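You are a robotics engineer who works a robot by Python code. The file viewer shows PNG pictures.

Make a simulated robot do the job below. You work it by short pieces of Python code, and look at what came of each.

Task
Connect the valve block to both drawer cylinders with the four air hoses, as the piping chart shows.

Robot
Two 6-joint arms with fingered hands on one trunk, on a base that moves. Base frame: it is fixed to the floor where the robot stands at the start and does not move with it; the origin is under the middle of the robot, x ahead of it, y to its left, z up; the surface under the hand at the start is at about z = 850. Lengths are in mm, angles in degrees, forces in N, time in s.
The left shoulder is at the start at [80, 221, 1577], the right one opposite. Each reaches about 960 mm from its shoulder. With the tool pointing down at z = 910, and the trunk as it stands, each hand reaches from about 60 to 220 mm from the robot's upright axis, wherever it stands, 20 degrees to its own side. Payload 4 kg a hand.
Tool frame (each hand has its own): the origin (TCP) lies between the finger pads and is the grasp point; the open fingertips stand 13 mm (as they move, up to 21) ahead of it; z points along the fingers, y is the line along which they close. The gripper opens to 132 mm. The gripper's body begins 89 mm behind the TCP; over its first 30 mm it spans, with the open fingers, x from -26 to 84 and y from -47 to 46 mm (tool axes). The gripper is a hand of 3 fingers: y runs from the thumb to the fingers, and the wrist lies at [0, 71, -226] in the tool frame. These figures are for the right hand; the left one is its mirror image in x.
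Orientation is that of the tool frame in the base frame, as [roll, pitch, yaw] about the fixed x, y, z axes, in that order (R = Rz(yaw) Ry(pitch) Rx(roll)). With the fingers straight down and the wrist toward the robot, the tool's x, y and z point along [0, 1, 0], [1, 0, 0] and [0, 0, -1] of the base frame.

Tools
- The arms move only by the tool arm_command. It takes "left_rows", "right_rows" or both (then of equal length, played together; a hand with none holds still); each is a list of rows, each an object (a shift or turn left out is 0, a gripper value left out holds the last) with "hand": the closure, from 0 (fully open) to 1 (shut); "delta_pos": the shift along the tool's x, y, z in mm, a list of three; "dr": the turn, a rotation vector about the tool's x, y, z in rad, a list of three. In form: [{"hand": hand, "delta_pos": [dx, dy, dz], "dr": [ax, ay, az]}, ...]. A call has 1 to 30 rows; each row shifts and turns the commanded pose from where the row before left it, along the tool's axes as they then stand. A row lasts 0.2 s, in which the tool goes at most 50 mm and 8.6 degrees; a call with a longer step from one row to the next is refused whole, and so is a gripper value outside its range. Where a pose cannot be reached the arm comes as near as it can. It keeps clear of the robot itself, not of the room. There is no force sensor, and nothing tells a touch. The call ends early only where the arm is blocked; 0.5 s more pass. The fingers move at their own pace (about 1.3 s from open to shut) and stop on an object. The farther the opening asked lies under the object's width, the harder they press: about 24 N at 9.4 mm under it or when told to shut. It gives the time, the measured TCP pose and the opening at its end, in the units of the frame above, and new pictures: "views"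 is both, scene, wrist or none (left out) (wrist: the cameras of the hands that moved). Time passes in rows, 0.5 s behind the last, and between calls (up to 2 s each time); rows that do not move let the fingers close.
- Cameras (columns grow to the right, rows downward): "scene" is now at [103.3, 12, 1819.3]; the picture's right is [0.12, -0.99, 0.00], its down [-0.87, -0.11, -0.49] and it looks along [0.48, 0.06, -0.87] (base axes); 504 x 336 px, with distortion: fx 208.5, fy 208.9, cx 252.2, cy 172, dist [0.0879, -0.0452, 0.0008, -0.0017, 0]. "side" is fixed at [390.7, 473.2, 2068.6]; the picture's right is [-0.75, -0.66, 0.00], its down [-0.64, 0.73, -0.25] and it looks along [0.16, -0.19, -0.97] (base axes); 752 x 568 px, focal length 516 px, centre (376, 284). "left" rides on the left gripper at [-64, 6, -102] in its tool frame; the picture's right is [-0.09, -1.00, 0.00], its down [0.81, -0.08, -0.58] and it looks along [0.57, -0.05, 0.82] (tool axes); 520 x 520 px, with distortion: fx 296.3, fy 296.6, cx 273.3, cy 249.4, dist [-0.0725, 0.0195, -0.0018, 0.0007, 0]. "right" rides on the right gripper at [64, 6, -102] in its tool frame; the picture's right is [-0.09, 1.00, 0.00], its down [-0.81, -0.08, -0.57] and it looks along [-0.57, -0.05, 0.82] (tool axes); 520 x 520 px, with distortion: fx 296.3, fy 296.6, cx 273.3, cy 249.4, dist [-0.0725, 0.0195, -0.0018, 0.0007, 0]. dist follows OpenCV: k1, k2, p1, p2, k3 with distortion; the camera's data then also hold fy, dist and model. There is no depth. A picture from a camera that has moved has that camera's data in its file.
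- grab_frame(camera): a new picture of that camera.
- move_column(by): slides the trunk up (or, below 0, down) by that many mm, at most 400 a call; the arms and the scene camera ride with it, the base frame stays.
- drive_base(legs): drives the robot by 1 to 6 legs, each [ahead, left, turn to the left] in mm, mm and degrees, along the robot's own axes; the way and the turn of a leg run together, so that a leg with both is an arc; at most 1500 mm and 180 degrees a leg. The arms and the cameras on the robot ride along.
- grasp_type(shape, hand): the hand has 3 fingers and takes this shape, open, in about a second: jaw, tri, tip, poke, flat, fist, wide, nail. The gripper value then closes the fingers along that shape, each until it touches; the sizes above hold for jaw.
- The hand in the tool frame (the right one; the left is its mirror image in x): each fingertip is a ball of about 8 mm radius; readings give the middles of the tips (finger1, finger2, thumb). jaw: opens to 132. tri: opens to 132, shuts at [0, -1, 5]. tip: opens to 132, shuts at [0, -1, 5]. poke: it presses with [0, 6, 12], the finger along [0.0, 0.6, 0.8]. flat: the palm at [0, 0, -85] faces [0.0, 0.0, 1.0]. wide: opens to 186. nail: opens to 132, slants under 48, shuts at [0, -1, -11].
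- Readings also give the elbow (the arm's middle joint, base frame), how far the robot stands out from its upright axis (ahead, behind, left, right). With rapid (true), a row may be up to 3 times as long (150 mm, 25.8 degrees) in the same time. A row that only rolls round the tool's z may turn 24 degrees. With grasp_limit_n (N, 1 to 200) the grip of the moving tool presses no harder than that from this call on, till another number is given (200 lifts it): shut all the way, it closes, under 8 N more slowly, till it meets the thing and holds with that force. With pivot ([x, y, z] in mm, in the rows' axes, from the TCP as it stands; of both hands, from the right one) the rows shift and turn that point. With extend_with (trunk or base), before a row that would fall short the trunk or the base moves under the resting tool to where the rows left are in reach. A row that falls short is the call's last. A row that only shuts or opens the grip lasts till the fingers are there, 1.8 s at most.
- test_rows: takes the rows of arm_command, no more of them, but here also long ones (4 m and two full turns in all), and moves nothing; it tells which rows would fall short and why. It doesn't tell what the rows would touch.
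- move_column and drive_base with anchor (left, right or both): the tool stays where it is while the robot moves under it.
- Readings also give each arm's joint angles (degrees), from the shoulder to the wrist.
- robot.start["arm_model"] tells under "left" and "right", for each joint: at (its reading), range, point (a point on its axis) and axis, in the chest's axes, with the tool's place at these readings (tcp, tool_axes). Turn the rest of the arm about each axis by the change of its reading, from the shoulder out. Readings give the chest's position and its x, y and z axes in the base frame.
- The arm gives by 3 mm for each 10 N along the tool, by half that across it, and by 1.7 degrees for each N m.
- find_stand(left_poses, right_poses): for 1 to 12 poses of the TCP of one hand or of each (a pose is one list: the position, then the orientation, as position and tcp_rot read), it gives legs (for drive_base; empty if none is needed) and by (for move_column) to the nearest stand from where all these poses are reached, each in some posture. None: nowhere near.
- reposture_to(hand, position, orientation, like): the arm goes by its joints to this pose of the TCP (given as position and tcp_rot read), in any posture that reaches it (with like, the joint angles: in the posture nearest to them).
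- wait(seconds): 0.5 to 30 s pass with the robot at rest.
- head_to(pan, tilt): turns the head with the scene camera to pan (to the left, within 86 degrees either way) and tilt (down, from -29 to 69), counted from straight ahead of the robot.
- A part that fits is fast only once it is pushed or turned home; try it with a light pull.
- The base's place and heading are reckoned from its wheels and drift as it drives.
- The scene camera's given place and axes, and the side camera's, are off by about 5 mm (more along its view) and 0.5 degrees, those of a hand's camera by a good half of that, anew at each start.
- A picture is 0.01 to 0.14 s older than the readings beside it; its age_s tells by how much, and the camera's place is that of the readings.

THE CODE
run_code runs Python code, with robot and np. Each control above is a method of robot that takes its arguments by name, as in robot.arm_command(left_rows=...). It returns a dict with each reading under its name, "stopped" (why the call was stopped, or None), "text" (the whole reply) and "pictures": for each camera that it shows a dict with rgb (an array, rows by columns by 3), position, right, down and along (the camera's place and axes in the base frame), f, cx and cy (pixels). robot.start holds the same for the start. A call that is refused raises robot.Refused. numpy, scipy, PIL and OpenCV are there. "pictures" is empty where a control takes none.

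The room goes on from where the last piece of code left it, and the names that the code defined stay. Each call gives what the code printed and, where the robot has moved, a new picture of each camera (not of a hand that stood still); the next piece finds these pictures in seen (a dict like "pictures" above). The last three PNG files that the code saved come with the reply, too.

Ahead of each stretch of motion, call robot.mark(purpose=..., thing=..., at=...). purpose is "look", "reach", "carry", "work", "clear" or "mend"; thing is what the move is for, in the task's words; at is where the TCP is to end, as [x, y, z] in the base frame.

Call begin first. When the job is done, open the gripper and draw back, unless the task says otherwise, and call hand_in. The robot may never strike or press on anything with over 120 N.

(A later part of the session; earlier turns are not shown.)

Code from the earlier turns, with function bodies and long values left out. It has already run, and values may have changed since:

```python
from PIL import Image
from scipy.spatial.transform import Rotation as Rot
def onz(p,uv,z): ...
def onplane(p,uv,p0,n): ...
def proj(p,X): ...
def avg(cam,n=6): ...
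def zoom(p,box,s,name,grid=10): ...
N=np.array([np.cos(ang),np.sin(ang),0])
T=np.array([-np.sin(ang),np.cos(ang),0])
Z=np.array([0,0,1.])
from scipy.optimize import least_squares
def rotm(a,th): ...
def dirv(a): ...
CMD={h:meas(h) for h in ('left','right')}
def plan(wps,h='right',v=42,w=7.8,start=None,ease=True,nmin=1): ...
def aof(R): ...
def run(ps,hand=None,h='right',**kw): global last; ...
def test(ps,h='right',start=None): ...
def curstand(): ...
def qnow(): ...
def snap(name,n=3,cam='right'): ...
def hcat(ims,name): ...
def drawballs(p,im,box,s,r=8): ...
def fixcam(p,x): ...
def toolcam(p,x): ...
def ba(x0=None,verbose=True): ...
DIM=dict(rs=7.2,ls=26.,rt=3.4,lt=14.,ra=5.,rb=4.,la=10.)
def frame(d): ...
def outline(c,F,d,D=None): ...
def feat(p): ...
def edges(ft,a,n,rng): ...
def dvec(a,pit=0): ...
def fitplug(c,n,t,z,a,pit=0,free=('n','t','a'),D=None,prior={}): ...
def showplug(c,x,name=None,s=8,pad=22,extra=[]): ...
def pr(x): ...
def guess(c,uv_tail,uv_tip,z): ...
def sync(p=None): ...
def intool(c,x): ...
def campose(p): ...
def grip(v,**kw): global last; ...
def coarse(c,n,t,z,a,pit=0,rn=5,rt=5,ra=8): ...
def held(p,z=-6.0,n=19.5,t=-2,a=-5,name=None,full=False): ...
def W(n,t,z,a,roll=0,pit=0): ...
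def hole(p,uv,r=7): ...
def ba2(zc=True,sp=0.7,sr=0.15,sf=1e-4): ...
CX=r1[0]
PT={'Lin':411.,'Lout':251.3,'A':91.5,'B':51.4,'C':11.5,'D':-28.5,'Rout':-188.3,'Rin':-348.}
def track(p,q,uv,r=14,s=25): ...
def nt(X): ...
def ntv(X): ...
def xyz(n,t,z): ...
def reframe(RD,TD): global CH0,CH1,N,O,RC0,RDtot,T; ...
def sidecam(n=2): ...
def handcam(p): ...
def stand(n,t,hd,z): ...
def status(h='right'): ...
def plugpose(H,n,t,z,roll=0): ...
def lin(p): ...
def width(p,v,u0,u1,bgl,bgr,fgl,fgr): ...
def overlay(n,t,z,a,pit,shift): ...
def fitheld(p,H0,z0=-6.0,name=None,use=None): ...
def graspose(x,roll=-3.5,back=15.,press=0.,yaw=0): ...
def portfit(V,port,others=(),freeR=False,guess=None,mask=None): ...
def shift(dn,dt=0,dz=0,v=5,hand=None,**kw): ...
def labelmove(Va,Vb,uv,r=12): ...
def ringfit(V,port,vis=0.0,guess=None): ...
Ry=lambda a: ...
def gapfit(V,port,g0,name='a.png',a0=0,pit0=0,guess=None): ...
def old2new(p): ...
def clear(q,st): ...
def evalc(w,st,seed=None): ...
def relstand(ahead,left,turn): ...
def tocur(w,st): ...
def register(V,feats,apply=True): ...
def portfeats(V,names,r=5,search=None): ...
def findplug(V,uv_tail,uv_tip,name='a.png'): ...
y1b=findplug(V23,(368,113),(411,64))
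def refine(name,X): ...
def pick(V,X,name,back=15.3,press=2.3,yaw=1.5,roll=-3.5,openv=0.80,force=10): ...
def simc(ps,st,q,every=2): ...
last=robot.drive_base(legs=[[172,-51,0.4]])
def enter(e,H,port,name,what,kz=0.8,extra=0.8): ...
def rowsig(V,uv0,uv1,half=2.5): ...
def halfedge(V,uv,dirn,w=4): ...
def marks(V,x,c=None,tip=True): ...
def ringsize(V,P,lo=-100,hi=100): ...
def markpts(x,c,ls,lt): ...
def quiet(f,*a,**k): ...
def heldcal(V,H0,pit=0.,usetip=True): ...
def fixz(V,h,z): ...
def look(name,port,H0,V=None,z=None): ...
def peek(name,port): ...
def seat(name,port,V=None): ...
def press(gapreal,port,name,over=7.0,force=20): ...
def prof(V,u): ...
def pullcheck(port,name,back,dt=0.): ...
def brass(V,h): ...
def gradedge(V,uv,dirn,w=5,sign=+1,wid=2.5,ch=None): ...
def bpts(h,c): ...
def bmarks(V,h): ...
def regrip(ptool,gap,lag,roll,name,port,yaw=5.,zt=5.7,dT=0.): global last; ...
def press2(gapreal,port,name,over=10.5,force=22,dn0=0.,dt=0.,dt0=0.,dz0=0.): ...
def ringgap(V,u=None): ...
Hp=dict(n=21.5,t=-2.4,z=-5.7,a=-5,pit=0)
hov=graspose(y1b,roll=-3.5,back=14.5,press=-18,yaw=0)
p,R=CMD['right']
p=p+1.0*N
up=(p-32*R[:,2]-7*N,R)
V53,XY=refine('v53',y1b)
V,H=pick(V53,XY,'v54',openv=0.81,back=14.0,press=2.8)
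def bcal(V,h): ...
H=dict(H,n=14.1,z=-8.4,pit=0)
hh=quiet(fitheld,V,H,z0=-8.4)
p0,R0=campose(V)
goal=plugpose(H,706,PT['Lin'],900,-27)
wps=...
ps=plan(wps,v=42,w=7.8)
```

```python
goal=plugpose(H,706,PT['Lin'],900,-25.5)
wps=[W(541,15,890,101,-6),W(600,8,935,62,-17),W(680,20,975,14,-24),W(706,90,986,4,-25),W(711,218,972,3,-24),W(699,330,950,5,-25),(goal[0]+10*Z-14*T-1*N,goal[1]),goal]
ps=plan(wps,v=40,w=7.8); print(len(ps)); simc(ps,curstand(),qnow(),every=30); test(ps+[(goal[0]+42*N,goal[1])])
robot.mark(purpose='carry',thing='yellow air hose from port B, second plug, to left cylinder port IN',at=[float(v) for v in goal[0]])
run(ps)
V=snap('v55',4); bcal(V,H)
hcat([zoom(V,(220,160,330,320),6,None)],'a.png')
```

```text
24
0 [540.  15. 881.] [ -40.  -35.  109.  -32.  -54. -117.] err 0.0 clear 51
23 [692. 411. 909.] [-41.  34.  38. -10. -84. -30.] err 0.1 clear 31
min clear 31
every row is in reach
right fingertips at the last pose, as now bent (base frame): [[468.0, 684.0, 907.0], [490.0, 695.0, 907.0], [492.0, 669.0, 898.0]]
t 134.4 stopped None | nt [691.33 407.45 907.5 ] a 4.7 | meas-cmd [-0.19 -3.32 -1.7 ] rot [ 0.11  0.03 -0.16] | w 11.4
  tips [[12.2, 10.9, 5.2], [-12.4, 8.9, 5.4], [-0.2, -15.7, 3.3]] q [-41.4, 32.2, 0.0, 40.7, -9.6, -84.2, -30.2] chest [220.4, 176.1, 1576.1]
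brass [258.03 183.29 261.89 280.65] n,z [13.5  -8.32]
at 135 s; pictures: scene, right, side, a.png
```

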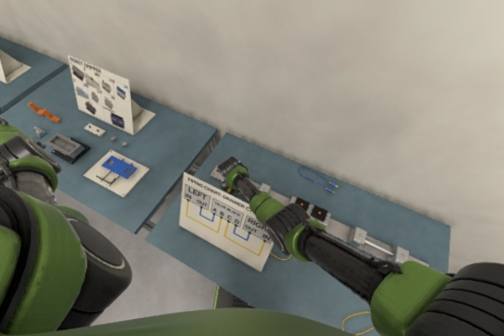

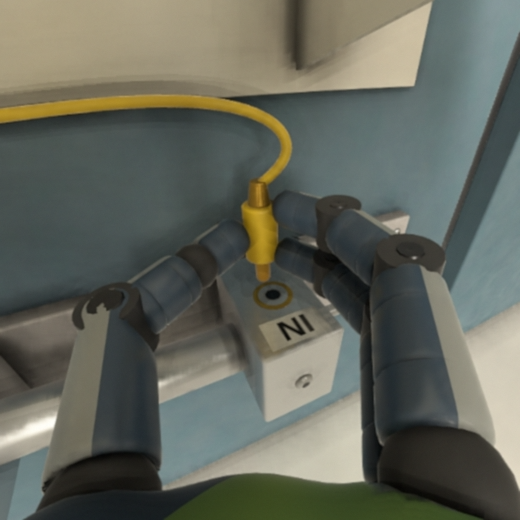

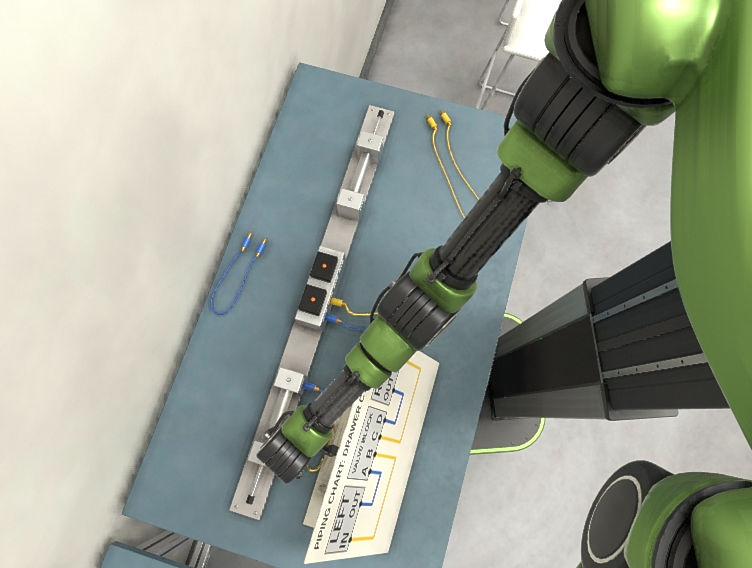

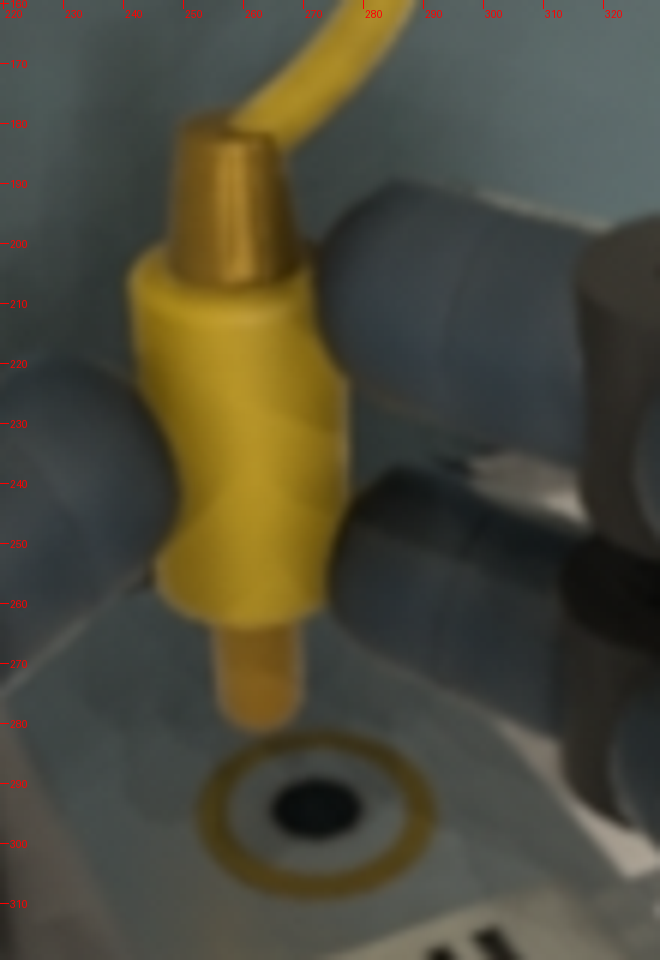

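```python
V,H2,e=look('v55','Lin',H,V=V,z=-8.5); print({k:round(float(H2[k]),2) for k in 'ntza'})
Image.fromarray(avg('side',2)['rgb']).crop((230,250,470,560)).resize((960,1240),Image.LANCZOS).save('s.png')
```

```text
marks [210.01 263.73 281.03] res [-0.11  0.51 -0.43] {'n': 14.46, 't': -4.62, 'z': -9.39, 'a': -4.24}
tcp [689.21 407.38 907.37] port [730.06 412.97 899.03] in tool [-40.84  -2.23   9.83] ring px [272.34 294.65] sd 0.030 dir deg [0.88 0.26] tip-hole [-12.94  -4.66  -0.7 ]
{'n': 13.9, 't': -4.51, 'z': -8.5, 'a': -4.31}
at 135 s; pictures: a.png, s.png
```

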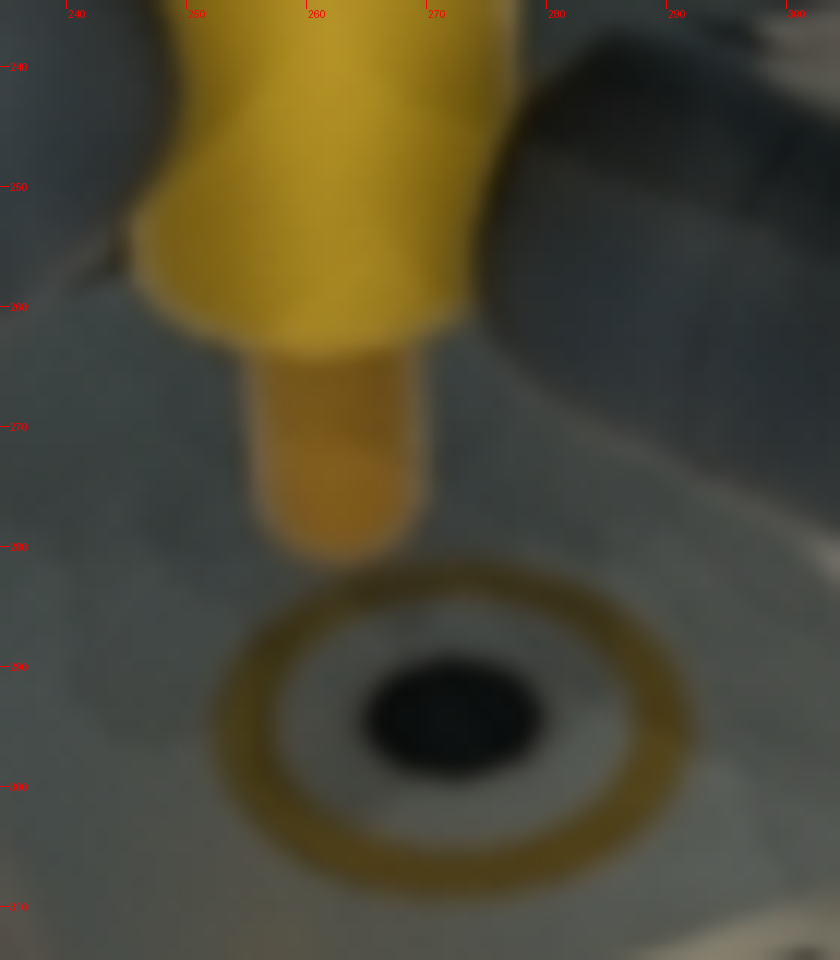

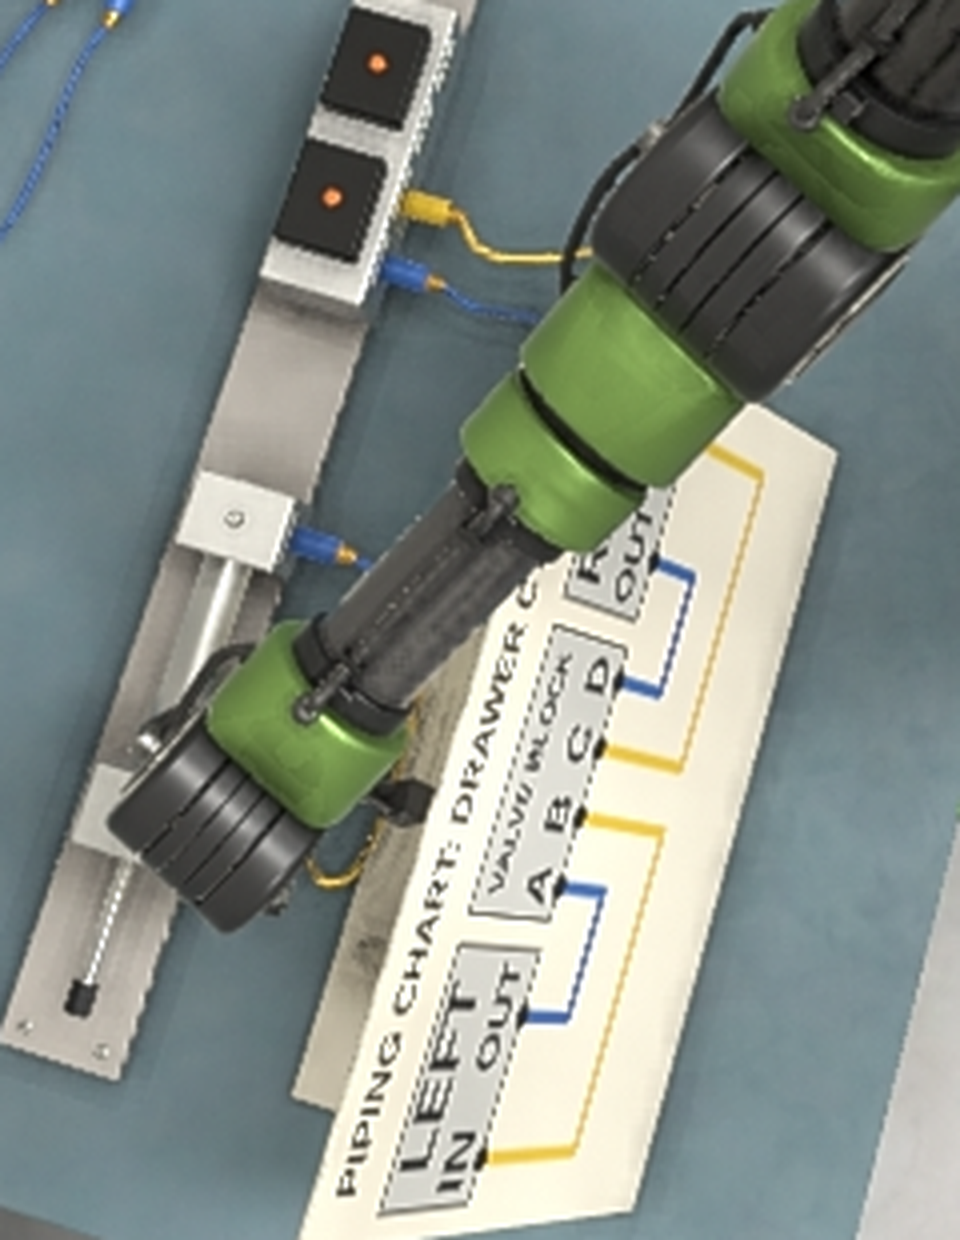

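```python
H=H2
shift(-e[0]-3.2,-e[1],-e[2]+0.2)
V,H2,e=look('v56','Lin',H,z=-8.5); bcal(V,H)
```

```text
t 136.5 stopped None | nt [701.18 413.51 908.1 ] a 4.8 | meas-cmd [-0.08 -1.92 -1.99] rot [ 0.11  0.16 -0.2 ] | w 11.3
  tips [[12.2, 10.9, 5.2], [-12.4, 8.9, 5.4], [-0.2, -15.7, 3.3]] q [-40.8, 35.5, 0.0, 34.9, -9.8, -81.7, -30.3] chest [219.7, 177.9, 1576.7]
marks [209.21 263.33 280.61] res [-0.09  0.44 -0.37] {'n': 13.93, 't': -4.57, 'z': -9.05, 'a': -4.01}
tcp [700.94 415.   906.54] port [731.63 413.88 897.98] in tool [-30.14  -7.5    7.21] ring px [259.71 283.49] sd 0.030 dir deg [1.14 0.46] tip-hole [-3.08  2.14 -0.41]
brass [258.08 182.42 263.26 281.09] n,z [12.61 -6.92]
at 137 s; pictures: scene, right, side, a.png
```

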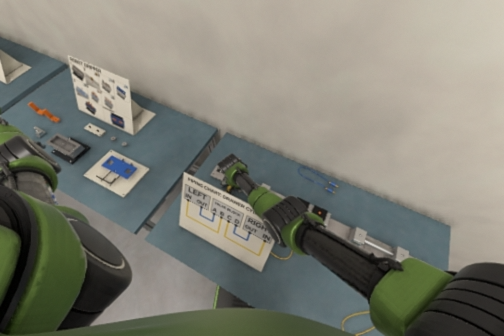

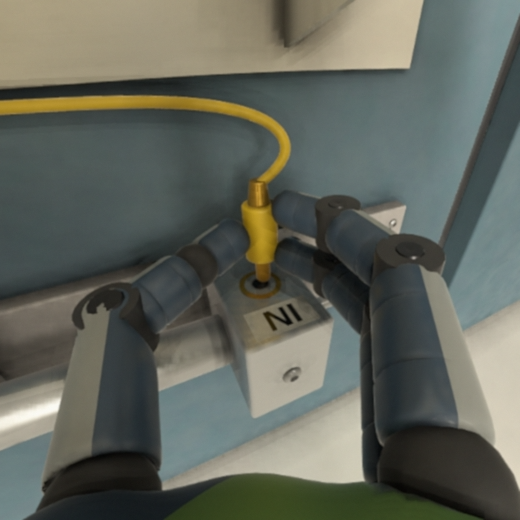

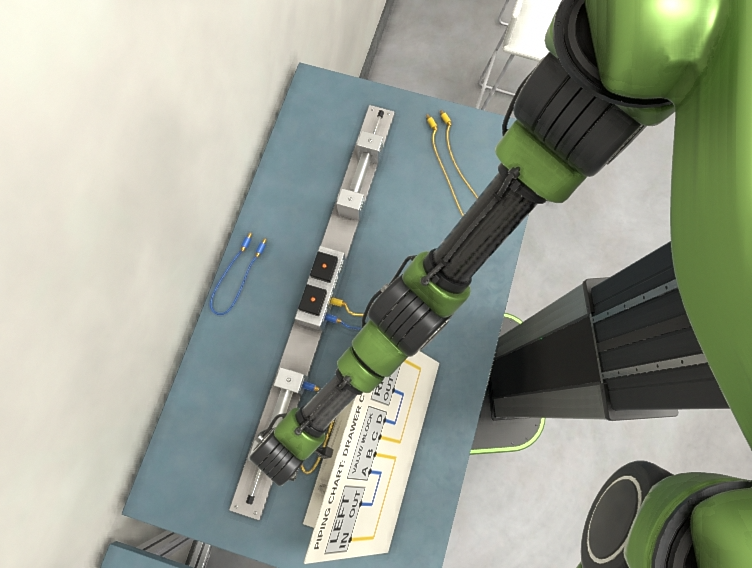

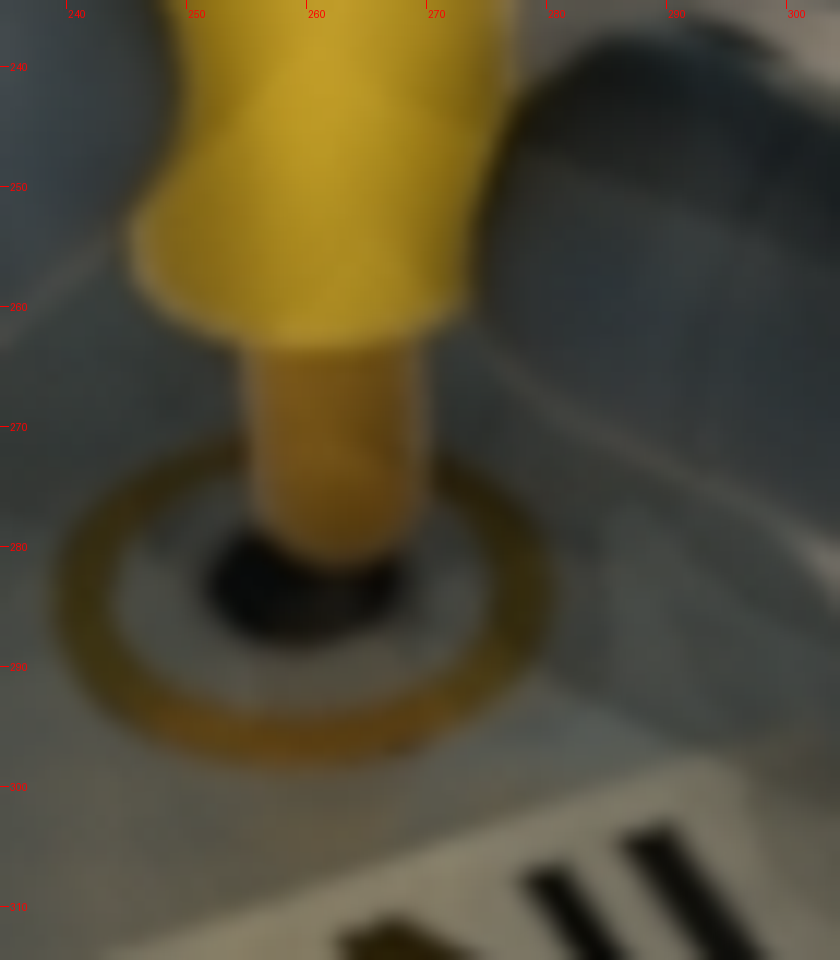

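```python
H=H2
shift(1.3,-2.3,0.4)
V,H2,e=look('v57','Lin',H,z=-8.3); bcal(V,H)
```

```text
t 138.2 stopped None | nt [702.2  411.47 906.4 ] a 4.8 | meas-cmd [-0.36 -1.66 -4.09] rot [ 0.11  0.16 -0.2 ] | w 11.3
  tips [[12.2, 10.9, 5.2], [-12.4, 8.9, 5.4], [-0.2, -15.7, 3.3]] q [-40.6, 34.8, 0.0, 36.3, -9.8, -82.3, -30.6] chest [219.8, 177.7, 1576.8]
marks [209.18 263.35 280.6 ] res [-0.09  0.43 -0.36] {'n': 13.88, 't': -4.57, 'z': -9.0, 'a': -4.07}
tcp [700.94 411.98 907.37] port [731.28 413.66 898.04] in tool [-30.01  -5.24   9.09] ring px [264.28 280.47] sd 0.034 dir deg [1.06 0.36] tip-hole [-2.86 -0.8   0.5 ]
brass [257.66 182.32 263.39 281.12] n,z [12.51 -6.78]
at 138 s; pictures: scene, side, a.png
```

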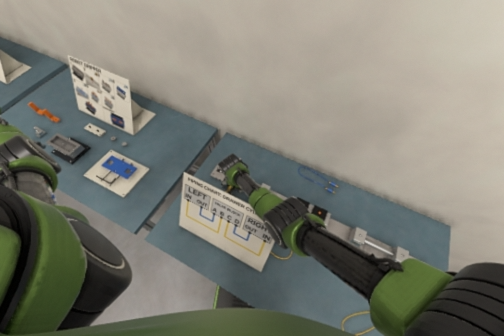

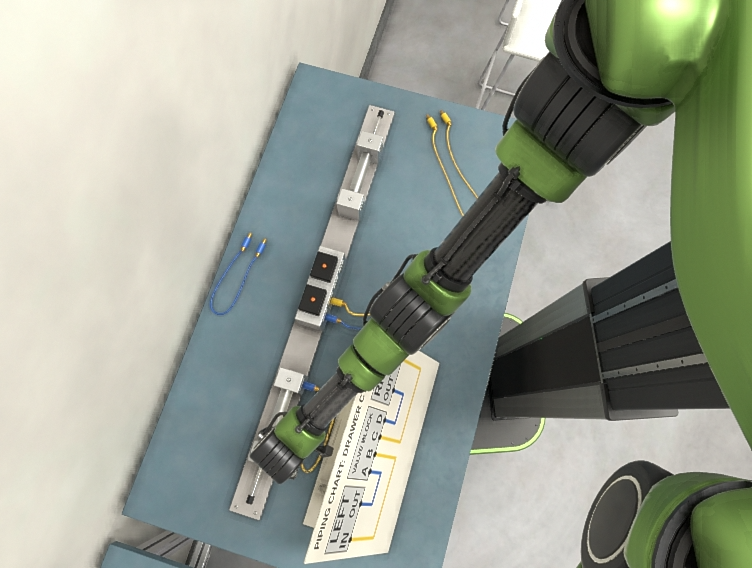

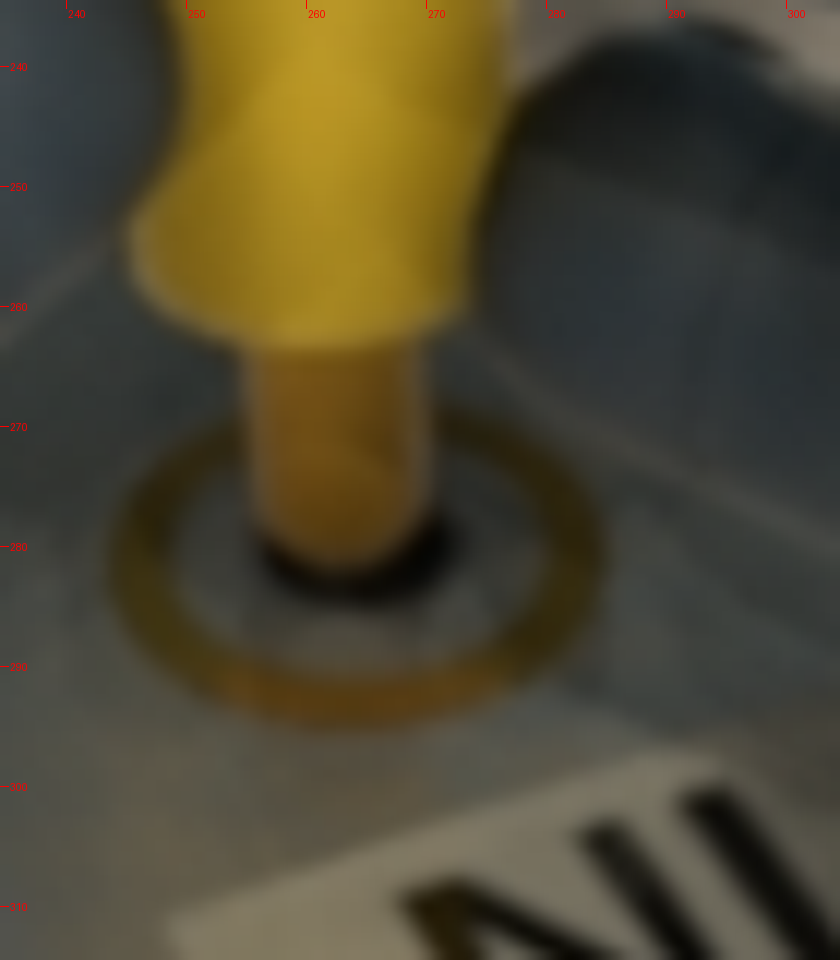

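```python
robot.mark(purpose='work',thing='push the yellow plug into left cylinder port IN',at=[float(v) for v in CMD['right'][0]+17*N])
shift(2.9,0.3,-0.5)
V=peek('v58','Lin'); print(bmarks(V,H))
```

```text
t 139.1 stopped None | nt [704.16 411.87 908.9 ] a 4.8 | meas-cmd [-1.3  -1.56 -1.09] rot [ 0.11  0.16 -0.2 ] | w 11.3
  tips [[12.2, 10.9, 5.2], [-12.4, 8.9, 5.4], [-0.2, -15.7, 3.3]] q [-40.3, 35.4, 0.0, 35.2, -9.9, -81.8, -30.8] chest [219.8, 178.0, 1576.7]
port in tool [-26.9   -5.57   9.33] ring px [262.92 275.49] sleeve marks [259.21 209.46 262.35 263.42]
[[257.66 182.35]
 [263.31 279.71]]
at 139 s; pictures: scene, side, a.png
```

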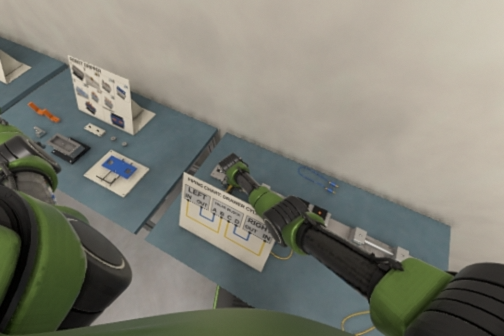

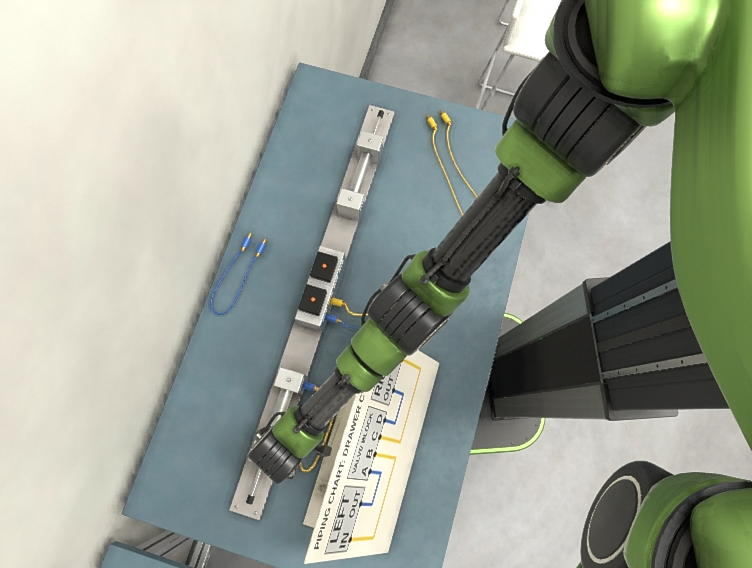

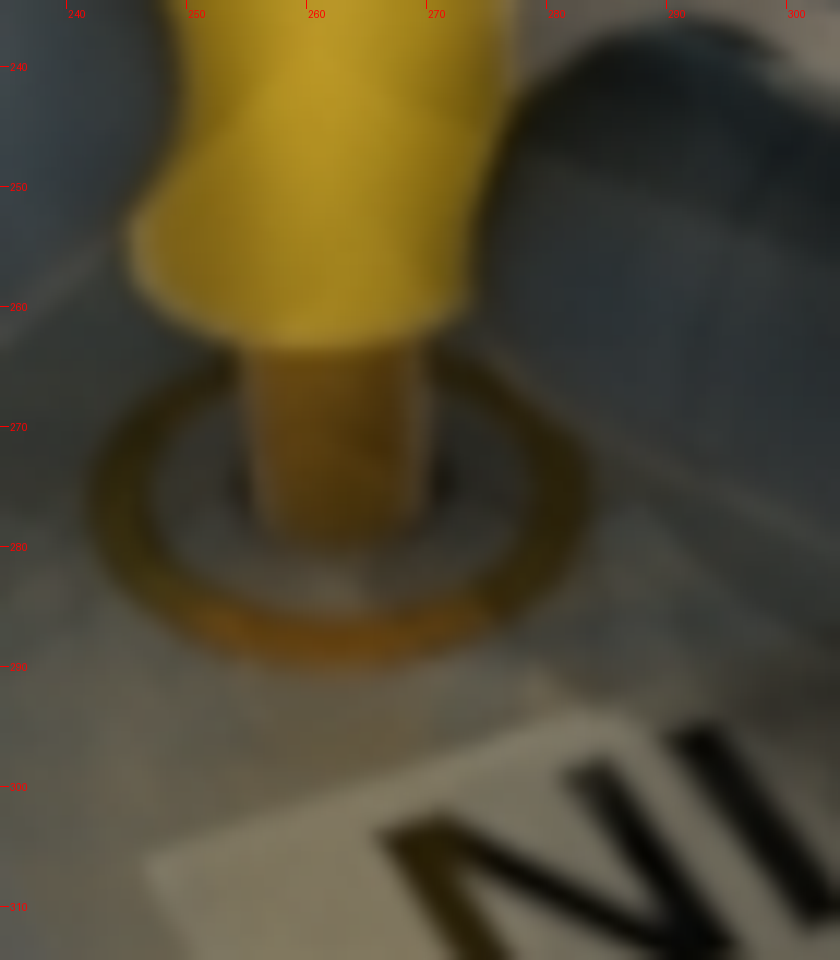

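```python
shift(7.2,0.2,-0.3,v=3)
V,g,pt=seat('v59','Lin'); print(marks(V,H,tip=False))
```

```text
t 140.4 stopped None | nt [710.81 410.48 906.8 ] a 4.8 | meas-cmd [-1.85 -3.15 -2.89] rot [ 0.11  0.16 -0.2 ] | w 9.6
  tips [[12.3, 5.7, 3.2], [-12.0, 6.6, 4.0], [1.1, -12.3, 2.4]] q [-39.6, 36.7, 0.0, 32.7, -10.0, -80.5, -31.3] chest [218.0, 177.7, 1577.7]
gap -0.8 yaw -2.5 port in tool [-21.26  -3.41  10.68] sd 0.53 ring px [266.06 264.59]
[[259.02 206.22]
 [262.51 266.17]]
at 140 s; pictures: scene, right, side, a.png
```

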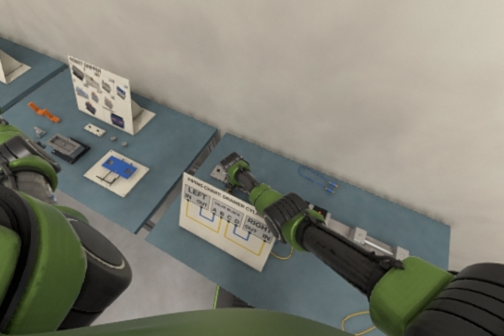

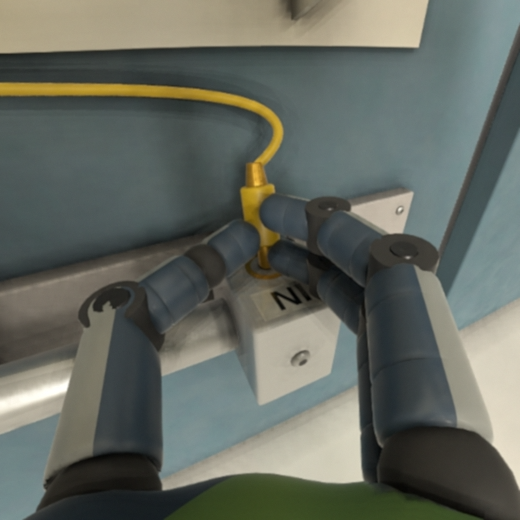

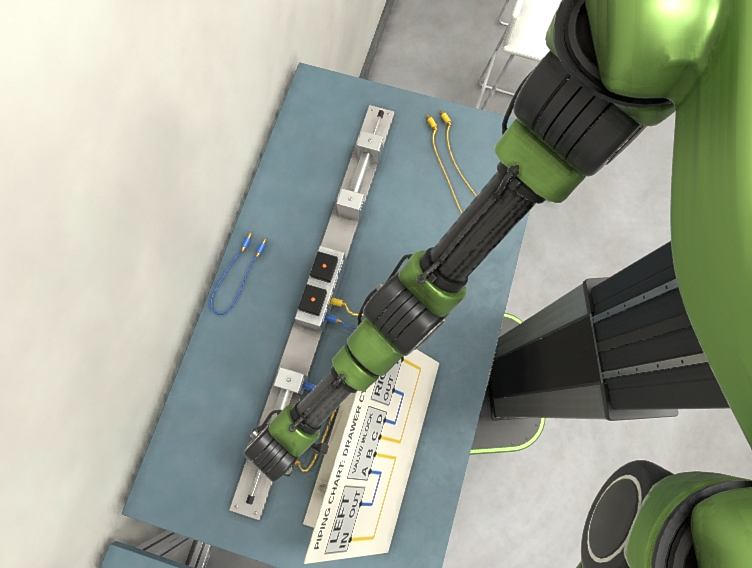

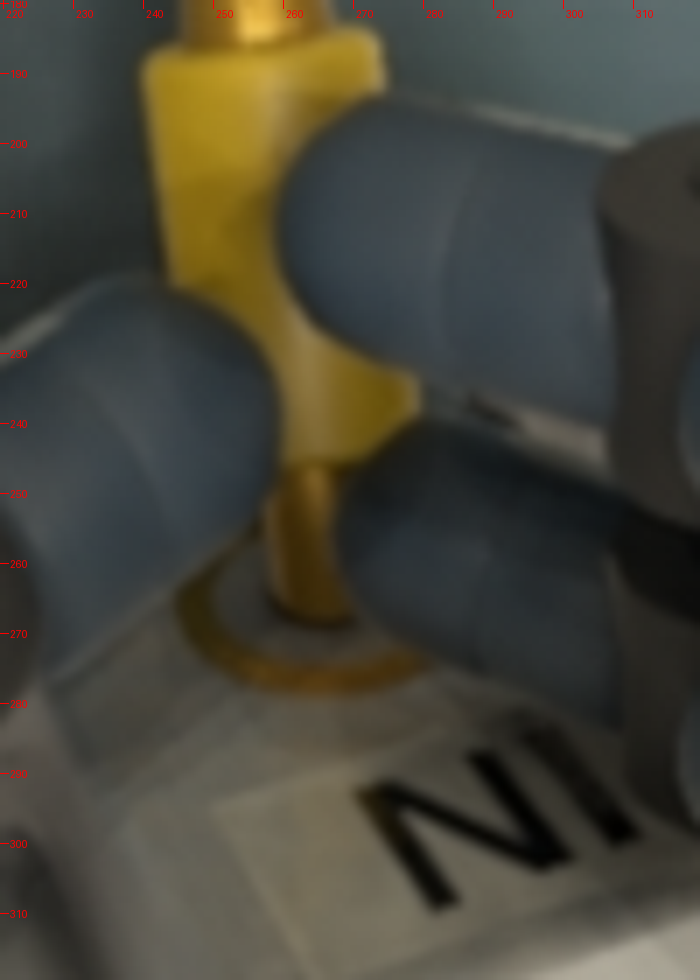

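```python
V=snap('v59b',6); c=handcam(V); tp,tR=campose(V)
zoom(V,(215,140,325,300),8,'a.png')
print(last['right_fingertips'], last['right_gripper_width'])
```

```text
[[12.3, 5.7, 3.2], [-12.0, 6.6, 4.0], [1.1, -12.3, 2.4]] 9.6
at 140 s; pictures: a.png
```

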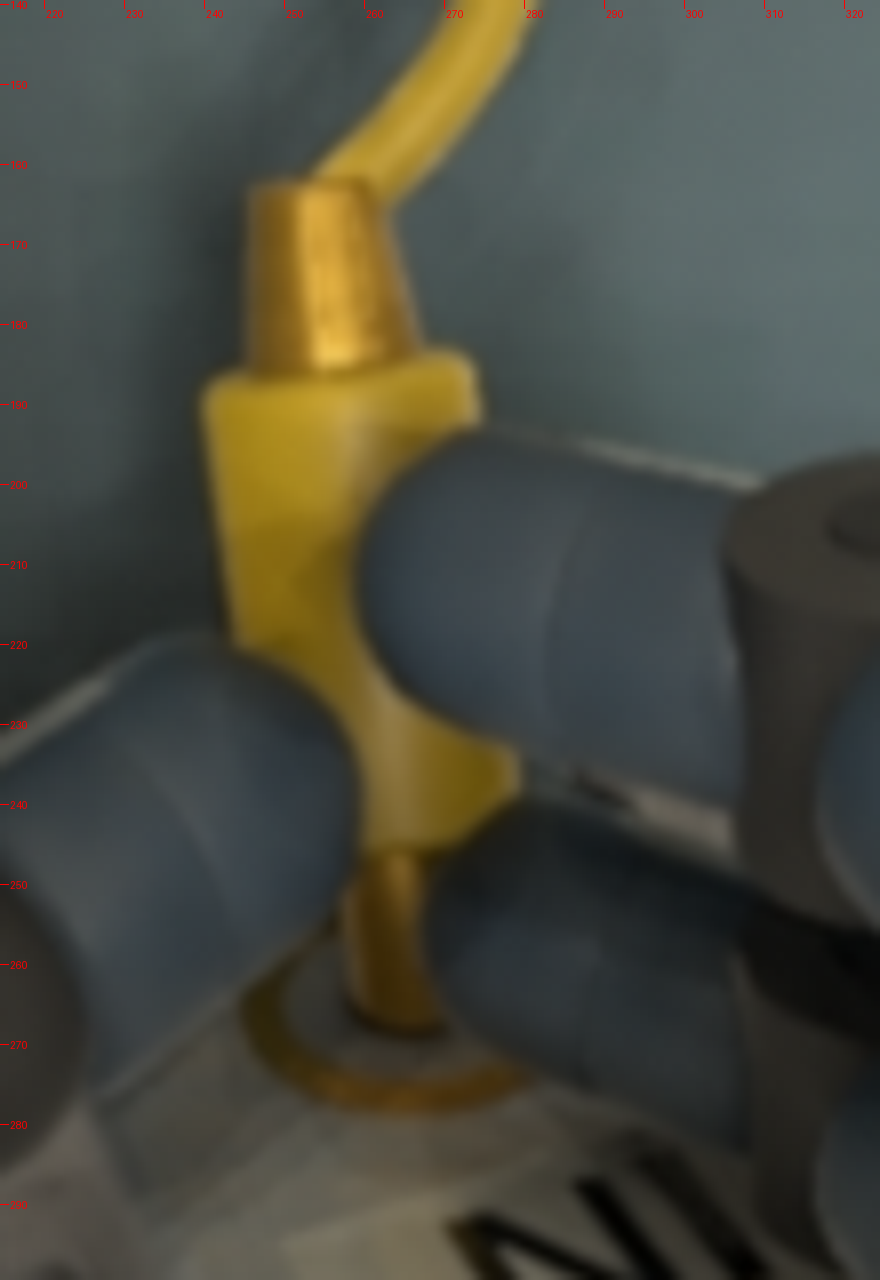

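```python
pts=np.array([(239.8,192),(241.3,203),(243.2,217),(274.5,190),(279.3,236)])  # sleeve sides
def mod(v):
    n,t,z,a,pit=v; d=dvec(a,pit); F=xyz(n,t,z); o=c['position']; s=np.cross(d,F-o); s/=np.linalg.norm(s); u=np.cross(s,d); u*=-np.sign(u@(F-o))
    A,Nn=outline(c,F,d); L=A[0:18:2]; R_=A[1:18:2]
    if L[0,0]>R_[0,0]: L,R_=R_,L
    fl=np.polyfit(L[:,1],L[:,0],1); fr=np.polyfit(R_[:,1],R_[:,0],1)
    r=[np.polyval(fl,p[1])-p[0] for p in pts[:3]]+[np.polyval(fr,p[1])-p[0] for p in pts[3:]]
    q=proj(c,np.array([F+7*u,F-26.3*d+7*u,F-37*d+3.7*u,F-26.3*d+7.0*s,F-26.3*d-7.0*s]))
    r+=[q[0,1]-245.7,q[1,1]-186.0,q[2,1]-162.3,(q[3,1]+q[4,1])/2-185.3]
    return r
s=least_squares(mod,[6,-4,-14,-3,25]); print(s.x,np.round(s.fun,2))
n_,t_,z_,a_,p_=s.x; X=dict(DIM,n=n_,t=t_,z=z_,a=a_,pit=p_); d=ntv(dvec(a_,p_)); Ft=np.array([n_,t_,z_]); print('tip',Ft+13.7*d)
for nm,b in zip(('rear','front','thumb'),last['right_fingertips']):
    b=np.array([-b[0],b[1],-b[2]]); s_=(b-Ft)@d; print(nm,'along',s_,'radial',np.linalg.norm(b-Ft-s_*d),b-Ft-s_*d)
# ring
rp=np.array([(247.0,266),(249.5,271.5),(256,275.6),(265,277.2),(273,276.2),(279,273.5),(248.5,260.5)])
cw=fixcam(V,CX)
sr=least_squares(lambda Q:[np.linalg.norm(onplane(cw,p,Q,N)-Q)-9.1 for p in rp]+[((tR.T@(Q-tp))[2]-9.5)/3],xyz(731,413,898)); print('port in tool',tR.T@(sr.x-tp),sr.fun.round(2))
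showplug(c,X,'a.png',7,25)
```

```text
[  9.1   -3.09 -11.74   2.45  20.99] [ 0.36  0.54  0.77 -1.37 -0.31  0.36  0.34 -1.29  0.66]
tip [21.87 -2.54 -6.83]
rear along -16.54792745616876 radial 18.2750438365722 [-5.96  9.45 14.46]
front along 5.8674287269401 radial 11.29900381015748 [-2.57  9.45  5.63]
thumb along -6.5326392297885185 radial 15.275083320569543 [-4.1  -8.95 11.68]
port in tool [-20.42  -3.46   9.36] [-0.07 -0.07 -0.01  0.06  0.08  0.01  0.19 -0.05]
at 140 s; pictures: a.png
```

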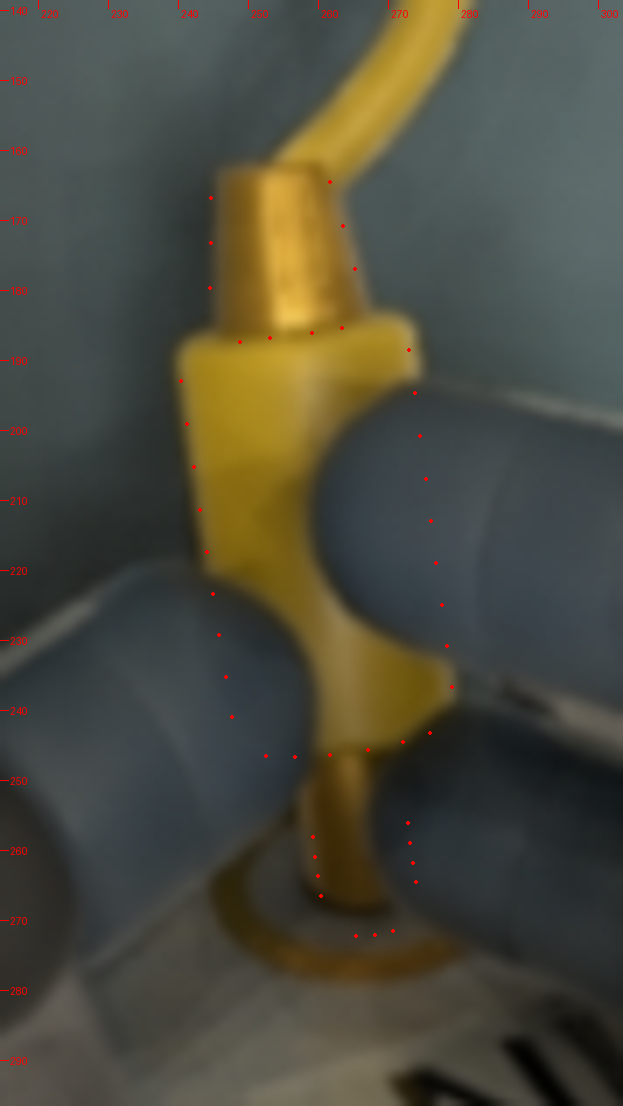

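```python
p,R=CMD['right']; Pc=p+R@np.array([-20.2,-3.5,9.0])-0.5*N-1.2*T   # port in the command frame
print(nt(Pc))
def regpose(pit,roll=-25.5,s=25.5,drop=9.0,side=-0.8):
    R0=plugpose(dict(n=0,t=0,z=0,a=-2,pit=0),0,0,0,roll)[1]; zt=R0[:,2]; yt=R0[:,1]
    R1=rotm(yt,-np.radians(pit))@R0
    ctr=Pc-s*N+drop*zt+side*yt
    return ctr-R1@np.array([0,-0.8,4.7]),R1
for roll in (-25.5,-22):
  for pit in (0,4,8,12):
    g=regpose(pit,roll); print(roll,pit,nt(g[0]),'nose',ntv(-g[1][:,0]).round(2),evalc(g,curstand()))
```

```text
[732.59 414.75 900.83]
-25.5 0 [707.09 416.61 896.95] nose [1.   0.03 0.02] (None, None)
-25.5 4 [706.76 416.6  896.93] nose [1.   0.   0.08] (np.float64(32.95363170911493), array([-41.3 ,  40.02,  24.42, -10.89, -75.73, -23.72]))
-25.5 8 [706.43 416.6  896.9 ] nose [ 0.99 -0.03  0.14] (np.float64(19.0583365066757), array([-42.77,  36.92,  29.95, -13.41, -77.26, -19.65]))
-25.5 12 [706.11 416.62 896.84] nose [ 0.98 -0.06  0.2 ] (np.float64(3.261186384403878), array([-44.28,  35.03,  32.89, -16.06, -77.71, -15.32]))
-22 0 [707.09 416.36 896.84] nose [1.   0.03 0.01] (None, None)
-22 4 [706.76 416.36 896.83] nose [1.   0.01 0.08] (None, None)
-22 8 [706.43 416.36 896.79] nose [ 0.99 -0.02  0.14] (np.float64(20.324909007069323), array([-43.39,  46.13,  12.13, -15.2 , -72.25, -16.98]))
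-22 12 [706.11 416.37 896.74] nose [ 0.98 -0.05  0.21] (np.float64(4.243786496391216), array([-44.87,  40.75,  22.42, -17.5 , -76.53, -13.74]))
at 140 s; pictures: none, as the robot has not moved
```

```python
def pivotpose(g,dpit,dz=0,dn=0):
    p,R=g; M=rotm(R[:,1],-np.radians(dpit)); return Pc+M@(p-Pc)+dn*N-dz*R[:,2],M@R
for roll in (-27,-30,-33):
  for pit in (4,6):
    g=regpose(pit,roll); out=[]
    for gg in (g,pivotpose(g,-8),pivotpose(g,-12,3,4)):
        cl,q=evalc(gg,curstand()); out.append(None if cl is None else (round(cl),round(q[2])))
    print(roll,pit,out)
g=regpose(5,-30); test([CMD['right'],g,pivotpose(g,-6),pivotpose(g,-12,3,4)])
```

```text
-27 4 [(30, 29), None, None]
-27 6 [(23, 31), (52, 21), None]
-30 4 [(25, 35), (53, 26), (76, 12)]
-30 6 [(18, 37), (46, 30), (64, 24)]
-33 4 [(21, 40), (49, 32), (65, 27)]
-33 6 [(14, 41), (41, 36), (56, 31)]
every row is in reach
right fingertips at the last pose, as now bent (base frame): [[449.0, 671.0, 904.0], [469.0, 685.0, 901.0], [467.0, 663.0, 895.0]]
at 140 s; pictures: scene, side
```

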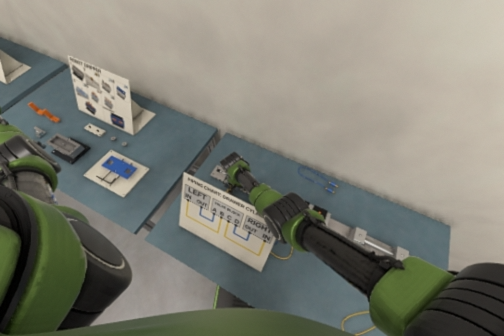

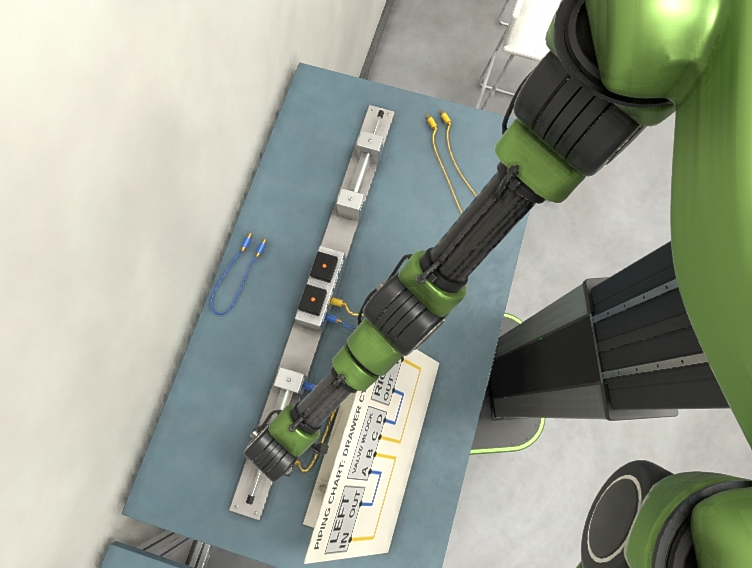

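```python
def regpose(pit,roll,s,drop,side,yaw):
    R0=plugpose(dict(n=0,t=0,z=0,a=-yaw,pit=0),0,0,0,roll)[1]; Rn=plugpose(dict(n=0,t=0,z=0,a=0,pit=0),0,0,0,roll)[1]
    R1=rotm(R0[:,1],-np.radians(pit))@R0
    ctr=Pc-s*N+drop*Rn[:,2]+side*Rn[:,1]
    return ctr-R1@np.array([0,-0.8,4.7]),R1
g=regpose(4.5,-29,25.3,9.3,-2.7,6.5); print(nt(g[0]),evalc(g,curstand()))
p,R=CMD['right']; print(R.T@(g[0]-p),np.degrees(Rot.from_matrix(R.T@g[1]).magnitude()))
robot.mark(purpose='mend',thing='regrip the tilted yellow plug in left cylinder port IN',at=[float(v) for v in g[0]])
run([(p,R),g,g,g,g],hand=[0.80,0.80,0.80,1.0,1.0],grasp_limit_n=8)
V=snap('v60',4); zoom(V,(215,140,325,310),8,'a.png')
```

```text
[706.83 415.29 895.85] (np.float64(18.829793517120997), array([-41.14,  33.23,  36.11, -12.05, -75.64, -27.29]))
[ 6.2  -3.94 13.21] 6.151714737494498
t 144.1 stopped None | nt [704.85 413.31 893.7 ] a 3.4 | meas-cmd [-1.98 -1.98 -2.15] rot [ 0.15 -0.16  0.05] | w 0.0
  tips [[11.5, 1.7, 4.5], [-11.9, 1.7, 5.3], [0.4, -5.8, 3.8]] q [-41.4, 31.0, 0.0, 39.4, -12.1, -76.5, -26.9] chest [220.3, 177.7, 1575.9]
at 144 s; pictures: scene, right, side, a.png
```

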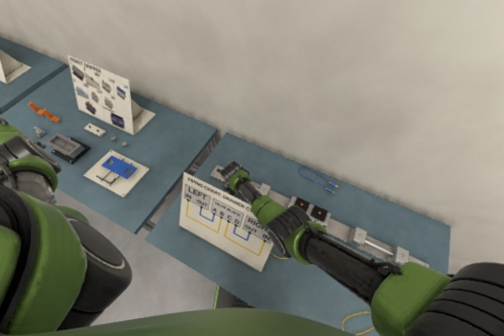

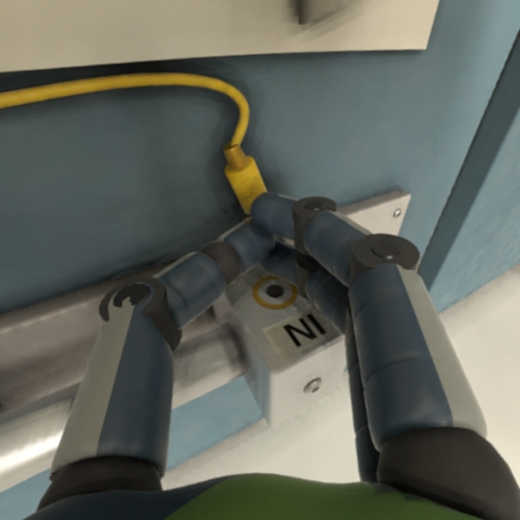

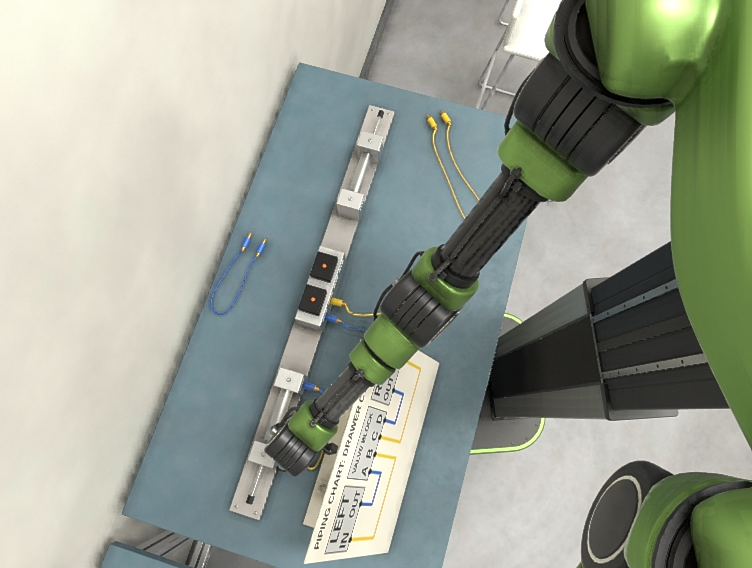

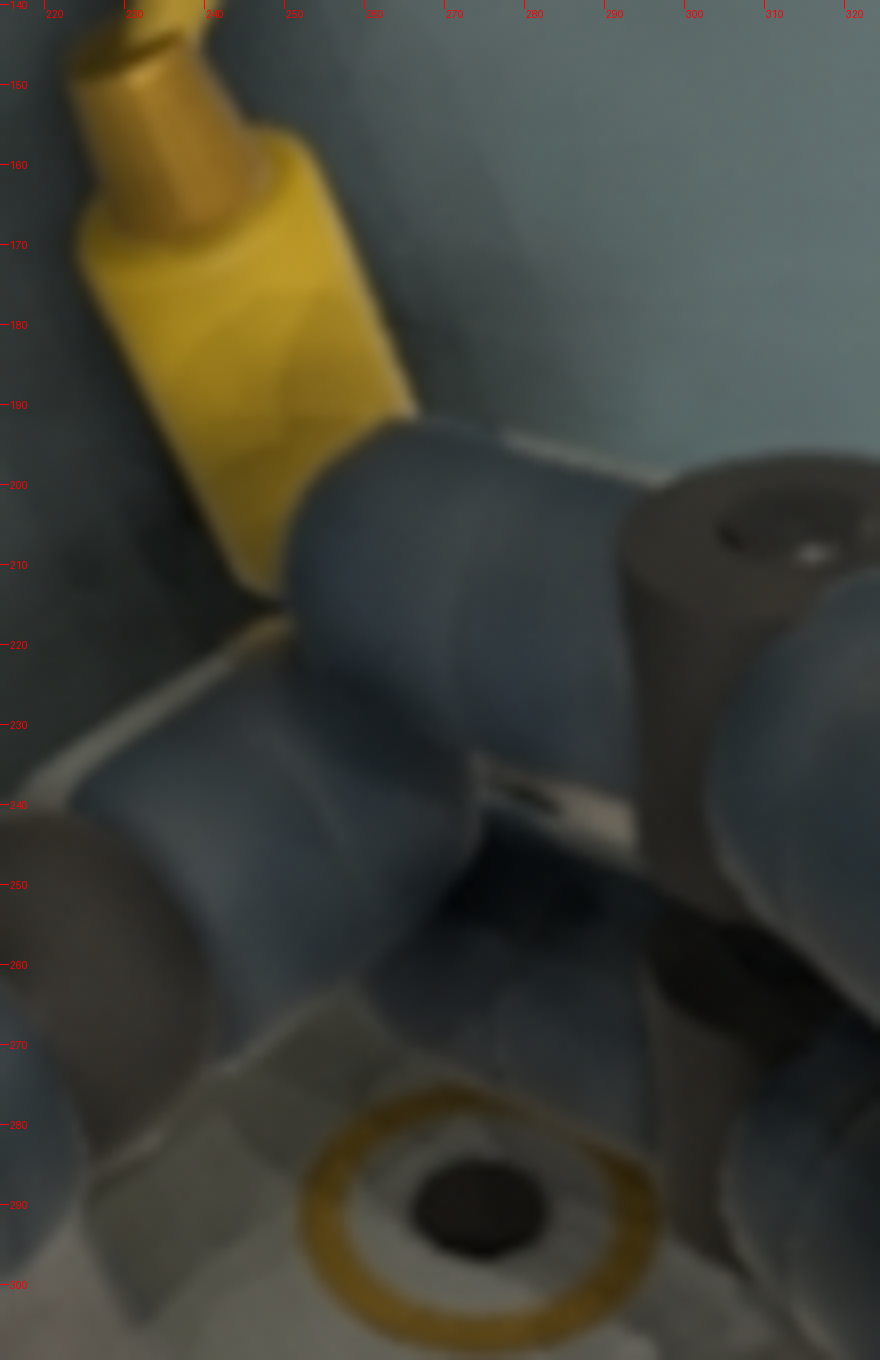

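```python
c=fixcam(V,CX)
for zz in (857.5,855.5):
    a_=nt(onz(c,(230,144.5),zz)); b_=nt(onz(c,(257.5,207),zz)); print(a_,b_,np.degrees(np.arctan2(*(b_-a_)[[1,0]])))
a_=nt(onz(c,(230,144.5),856.5)); b_=nt(onz(c,(257.5,207),856.5)); ang=np.degrees(np.arctan2(*(b_-a_)[[1,0]])); F=a_+36.5*ntv(dirv(ang))
XD=dict(DIM,n=F[0],t=F[1],z=856.5,a=ang,pit=0); showplug(c,XD,'a.png',6,30); print(XD)
```

```text
[676.97 413.23 857.5 ] [712.97 426.36 857.5 ] 20.042346668528996
[677.76 414.01 855.5 ] [714.34 427.35 855.5 ] 20.042346668529184
{'rs': 7.4, 'ls': 26.2, 'rt': 3.25, 'lt': 13.7, 'ra': 5.0, 'rb': 3.7, 'la': 10.0, 'n': np.float64(711.6547848642695), 't': np.float64(426.1259889933453), 'z': 856.5, 'a': np.float64(20.04234666852898), 'pit': 0}
at 144 s; pictures: a.png
```

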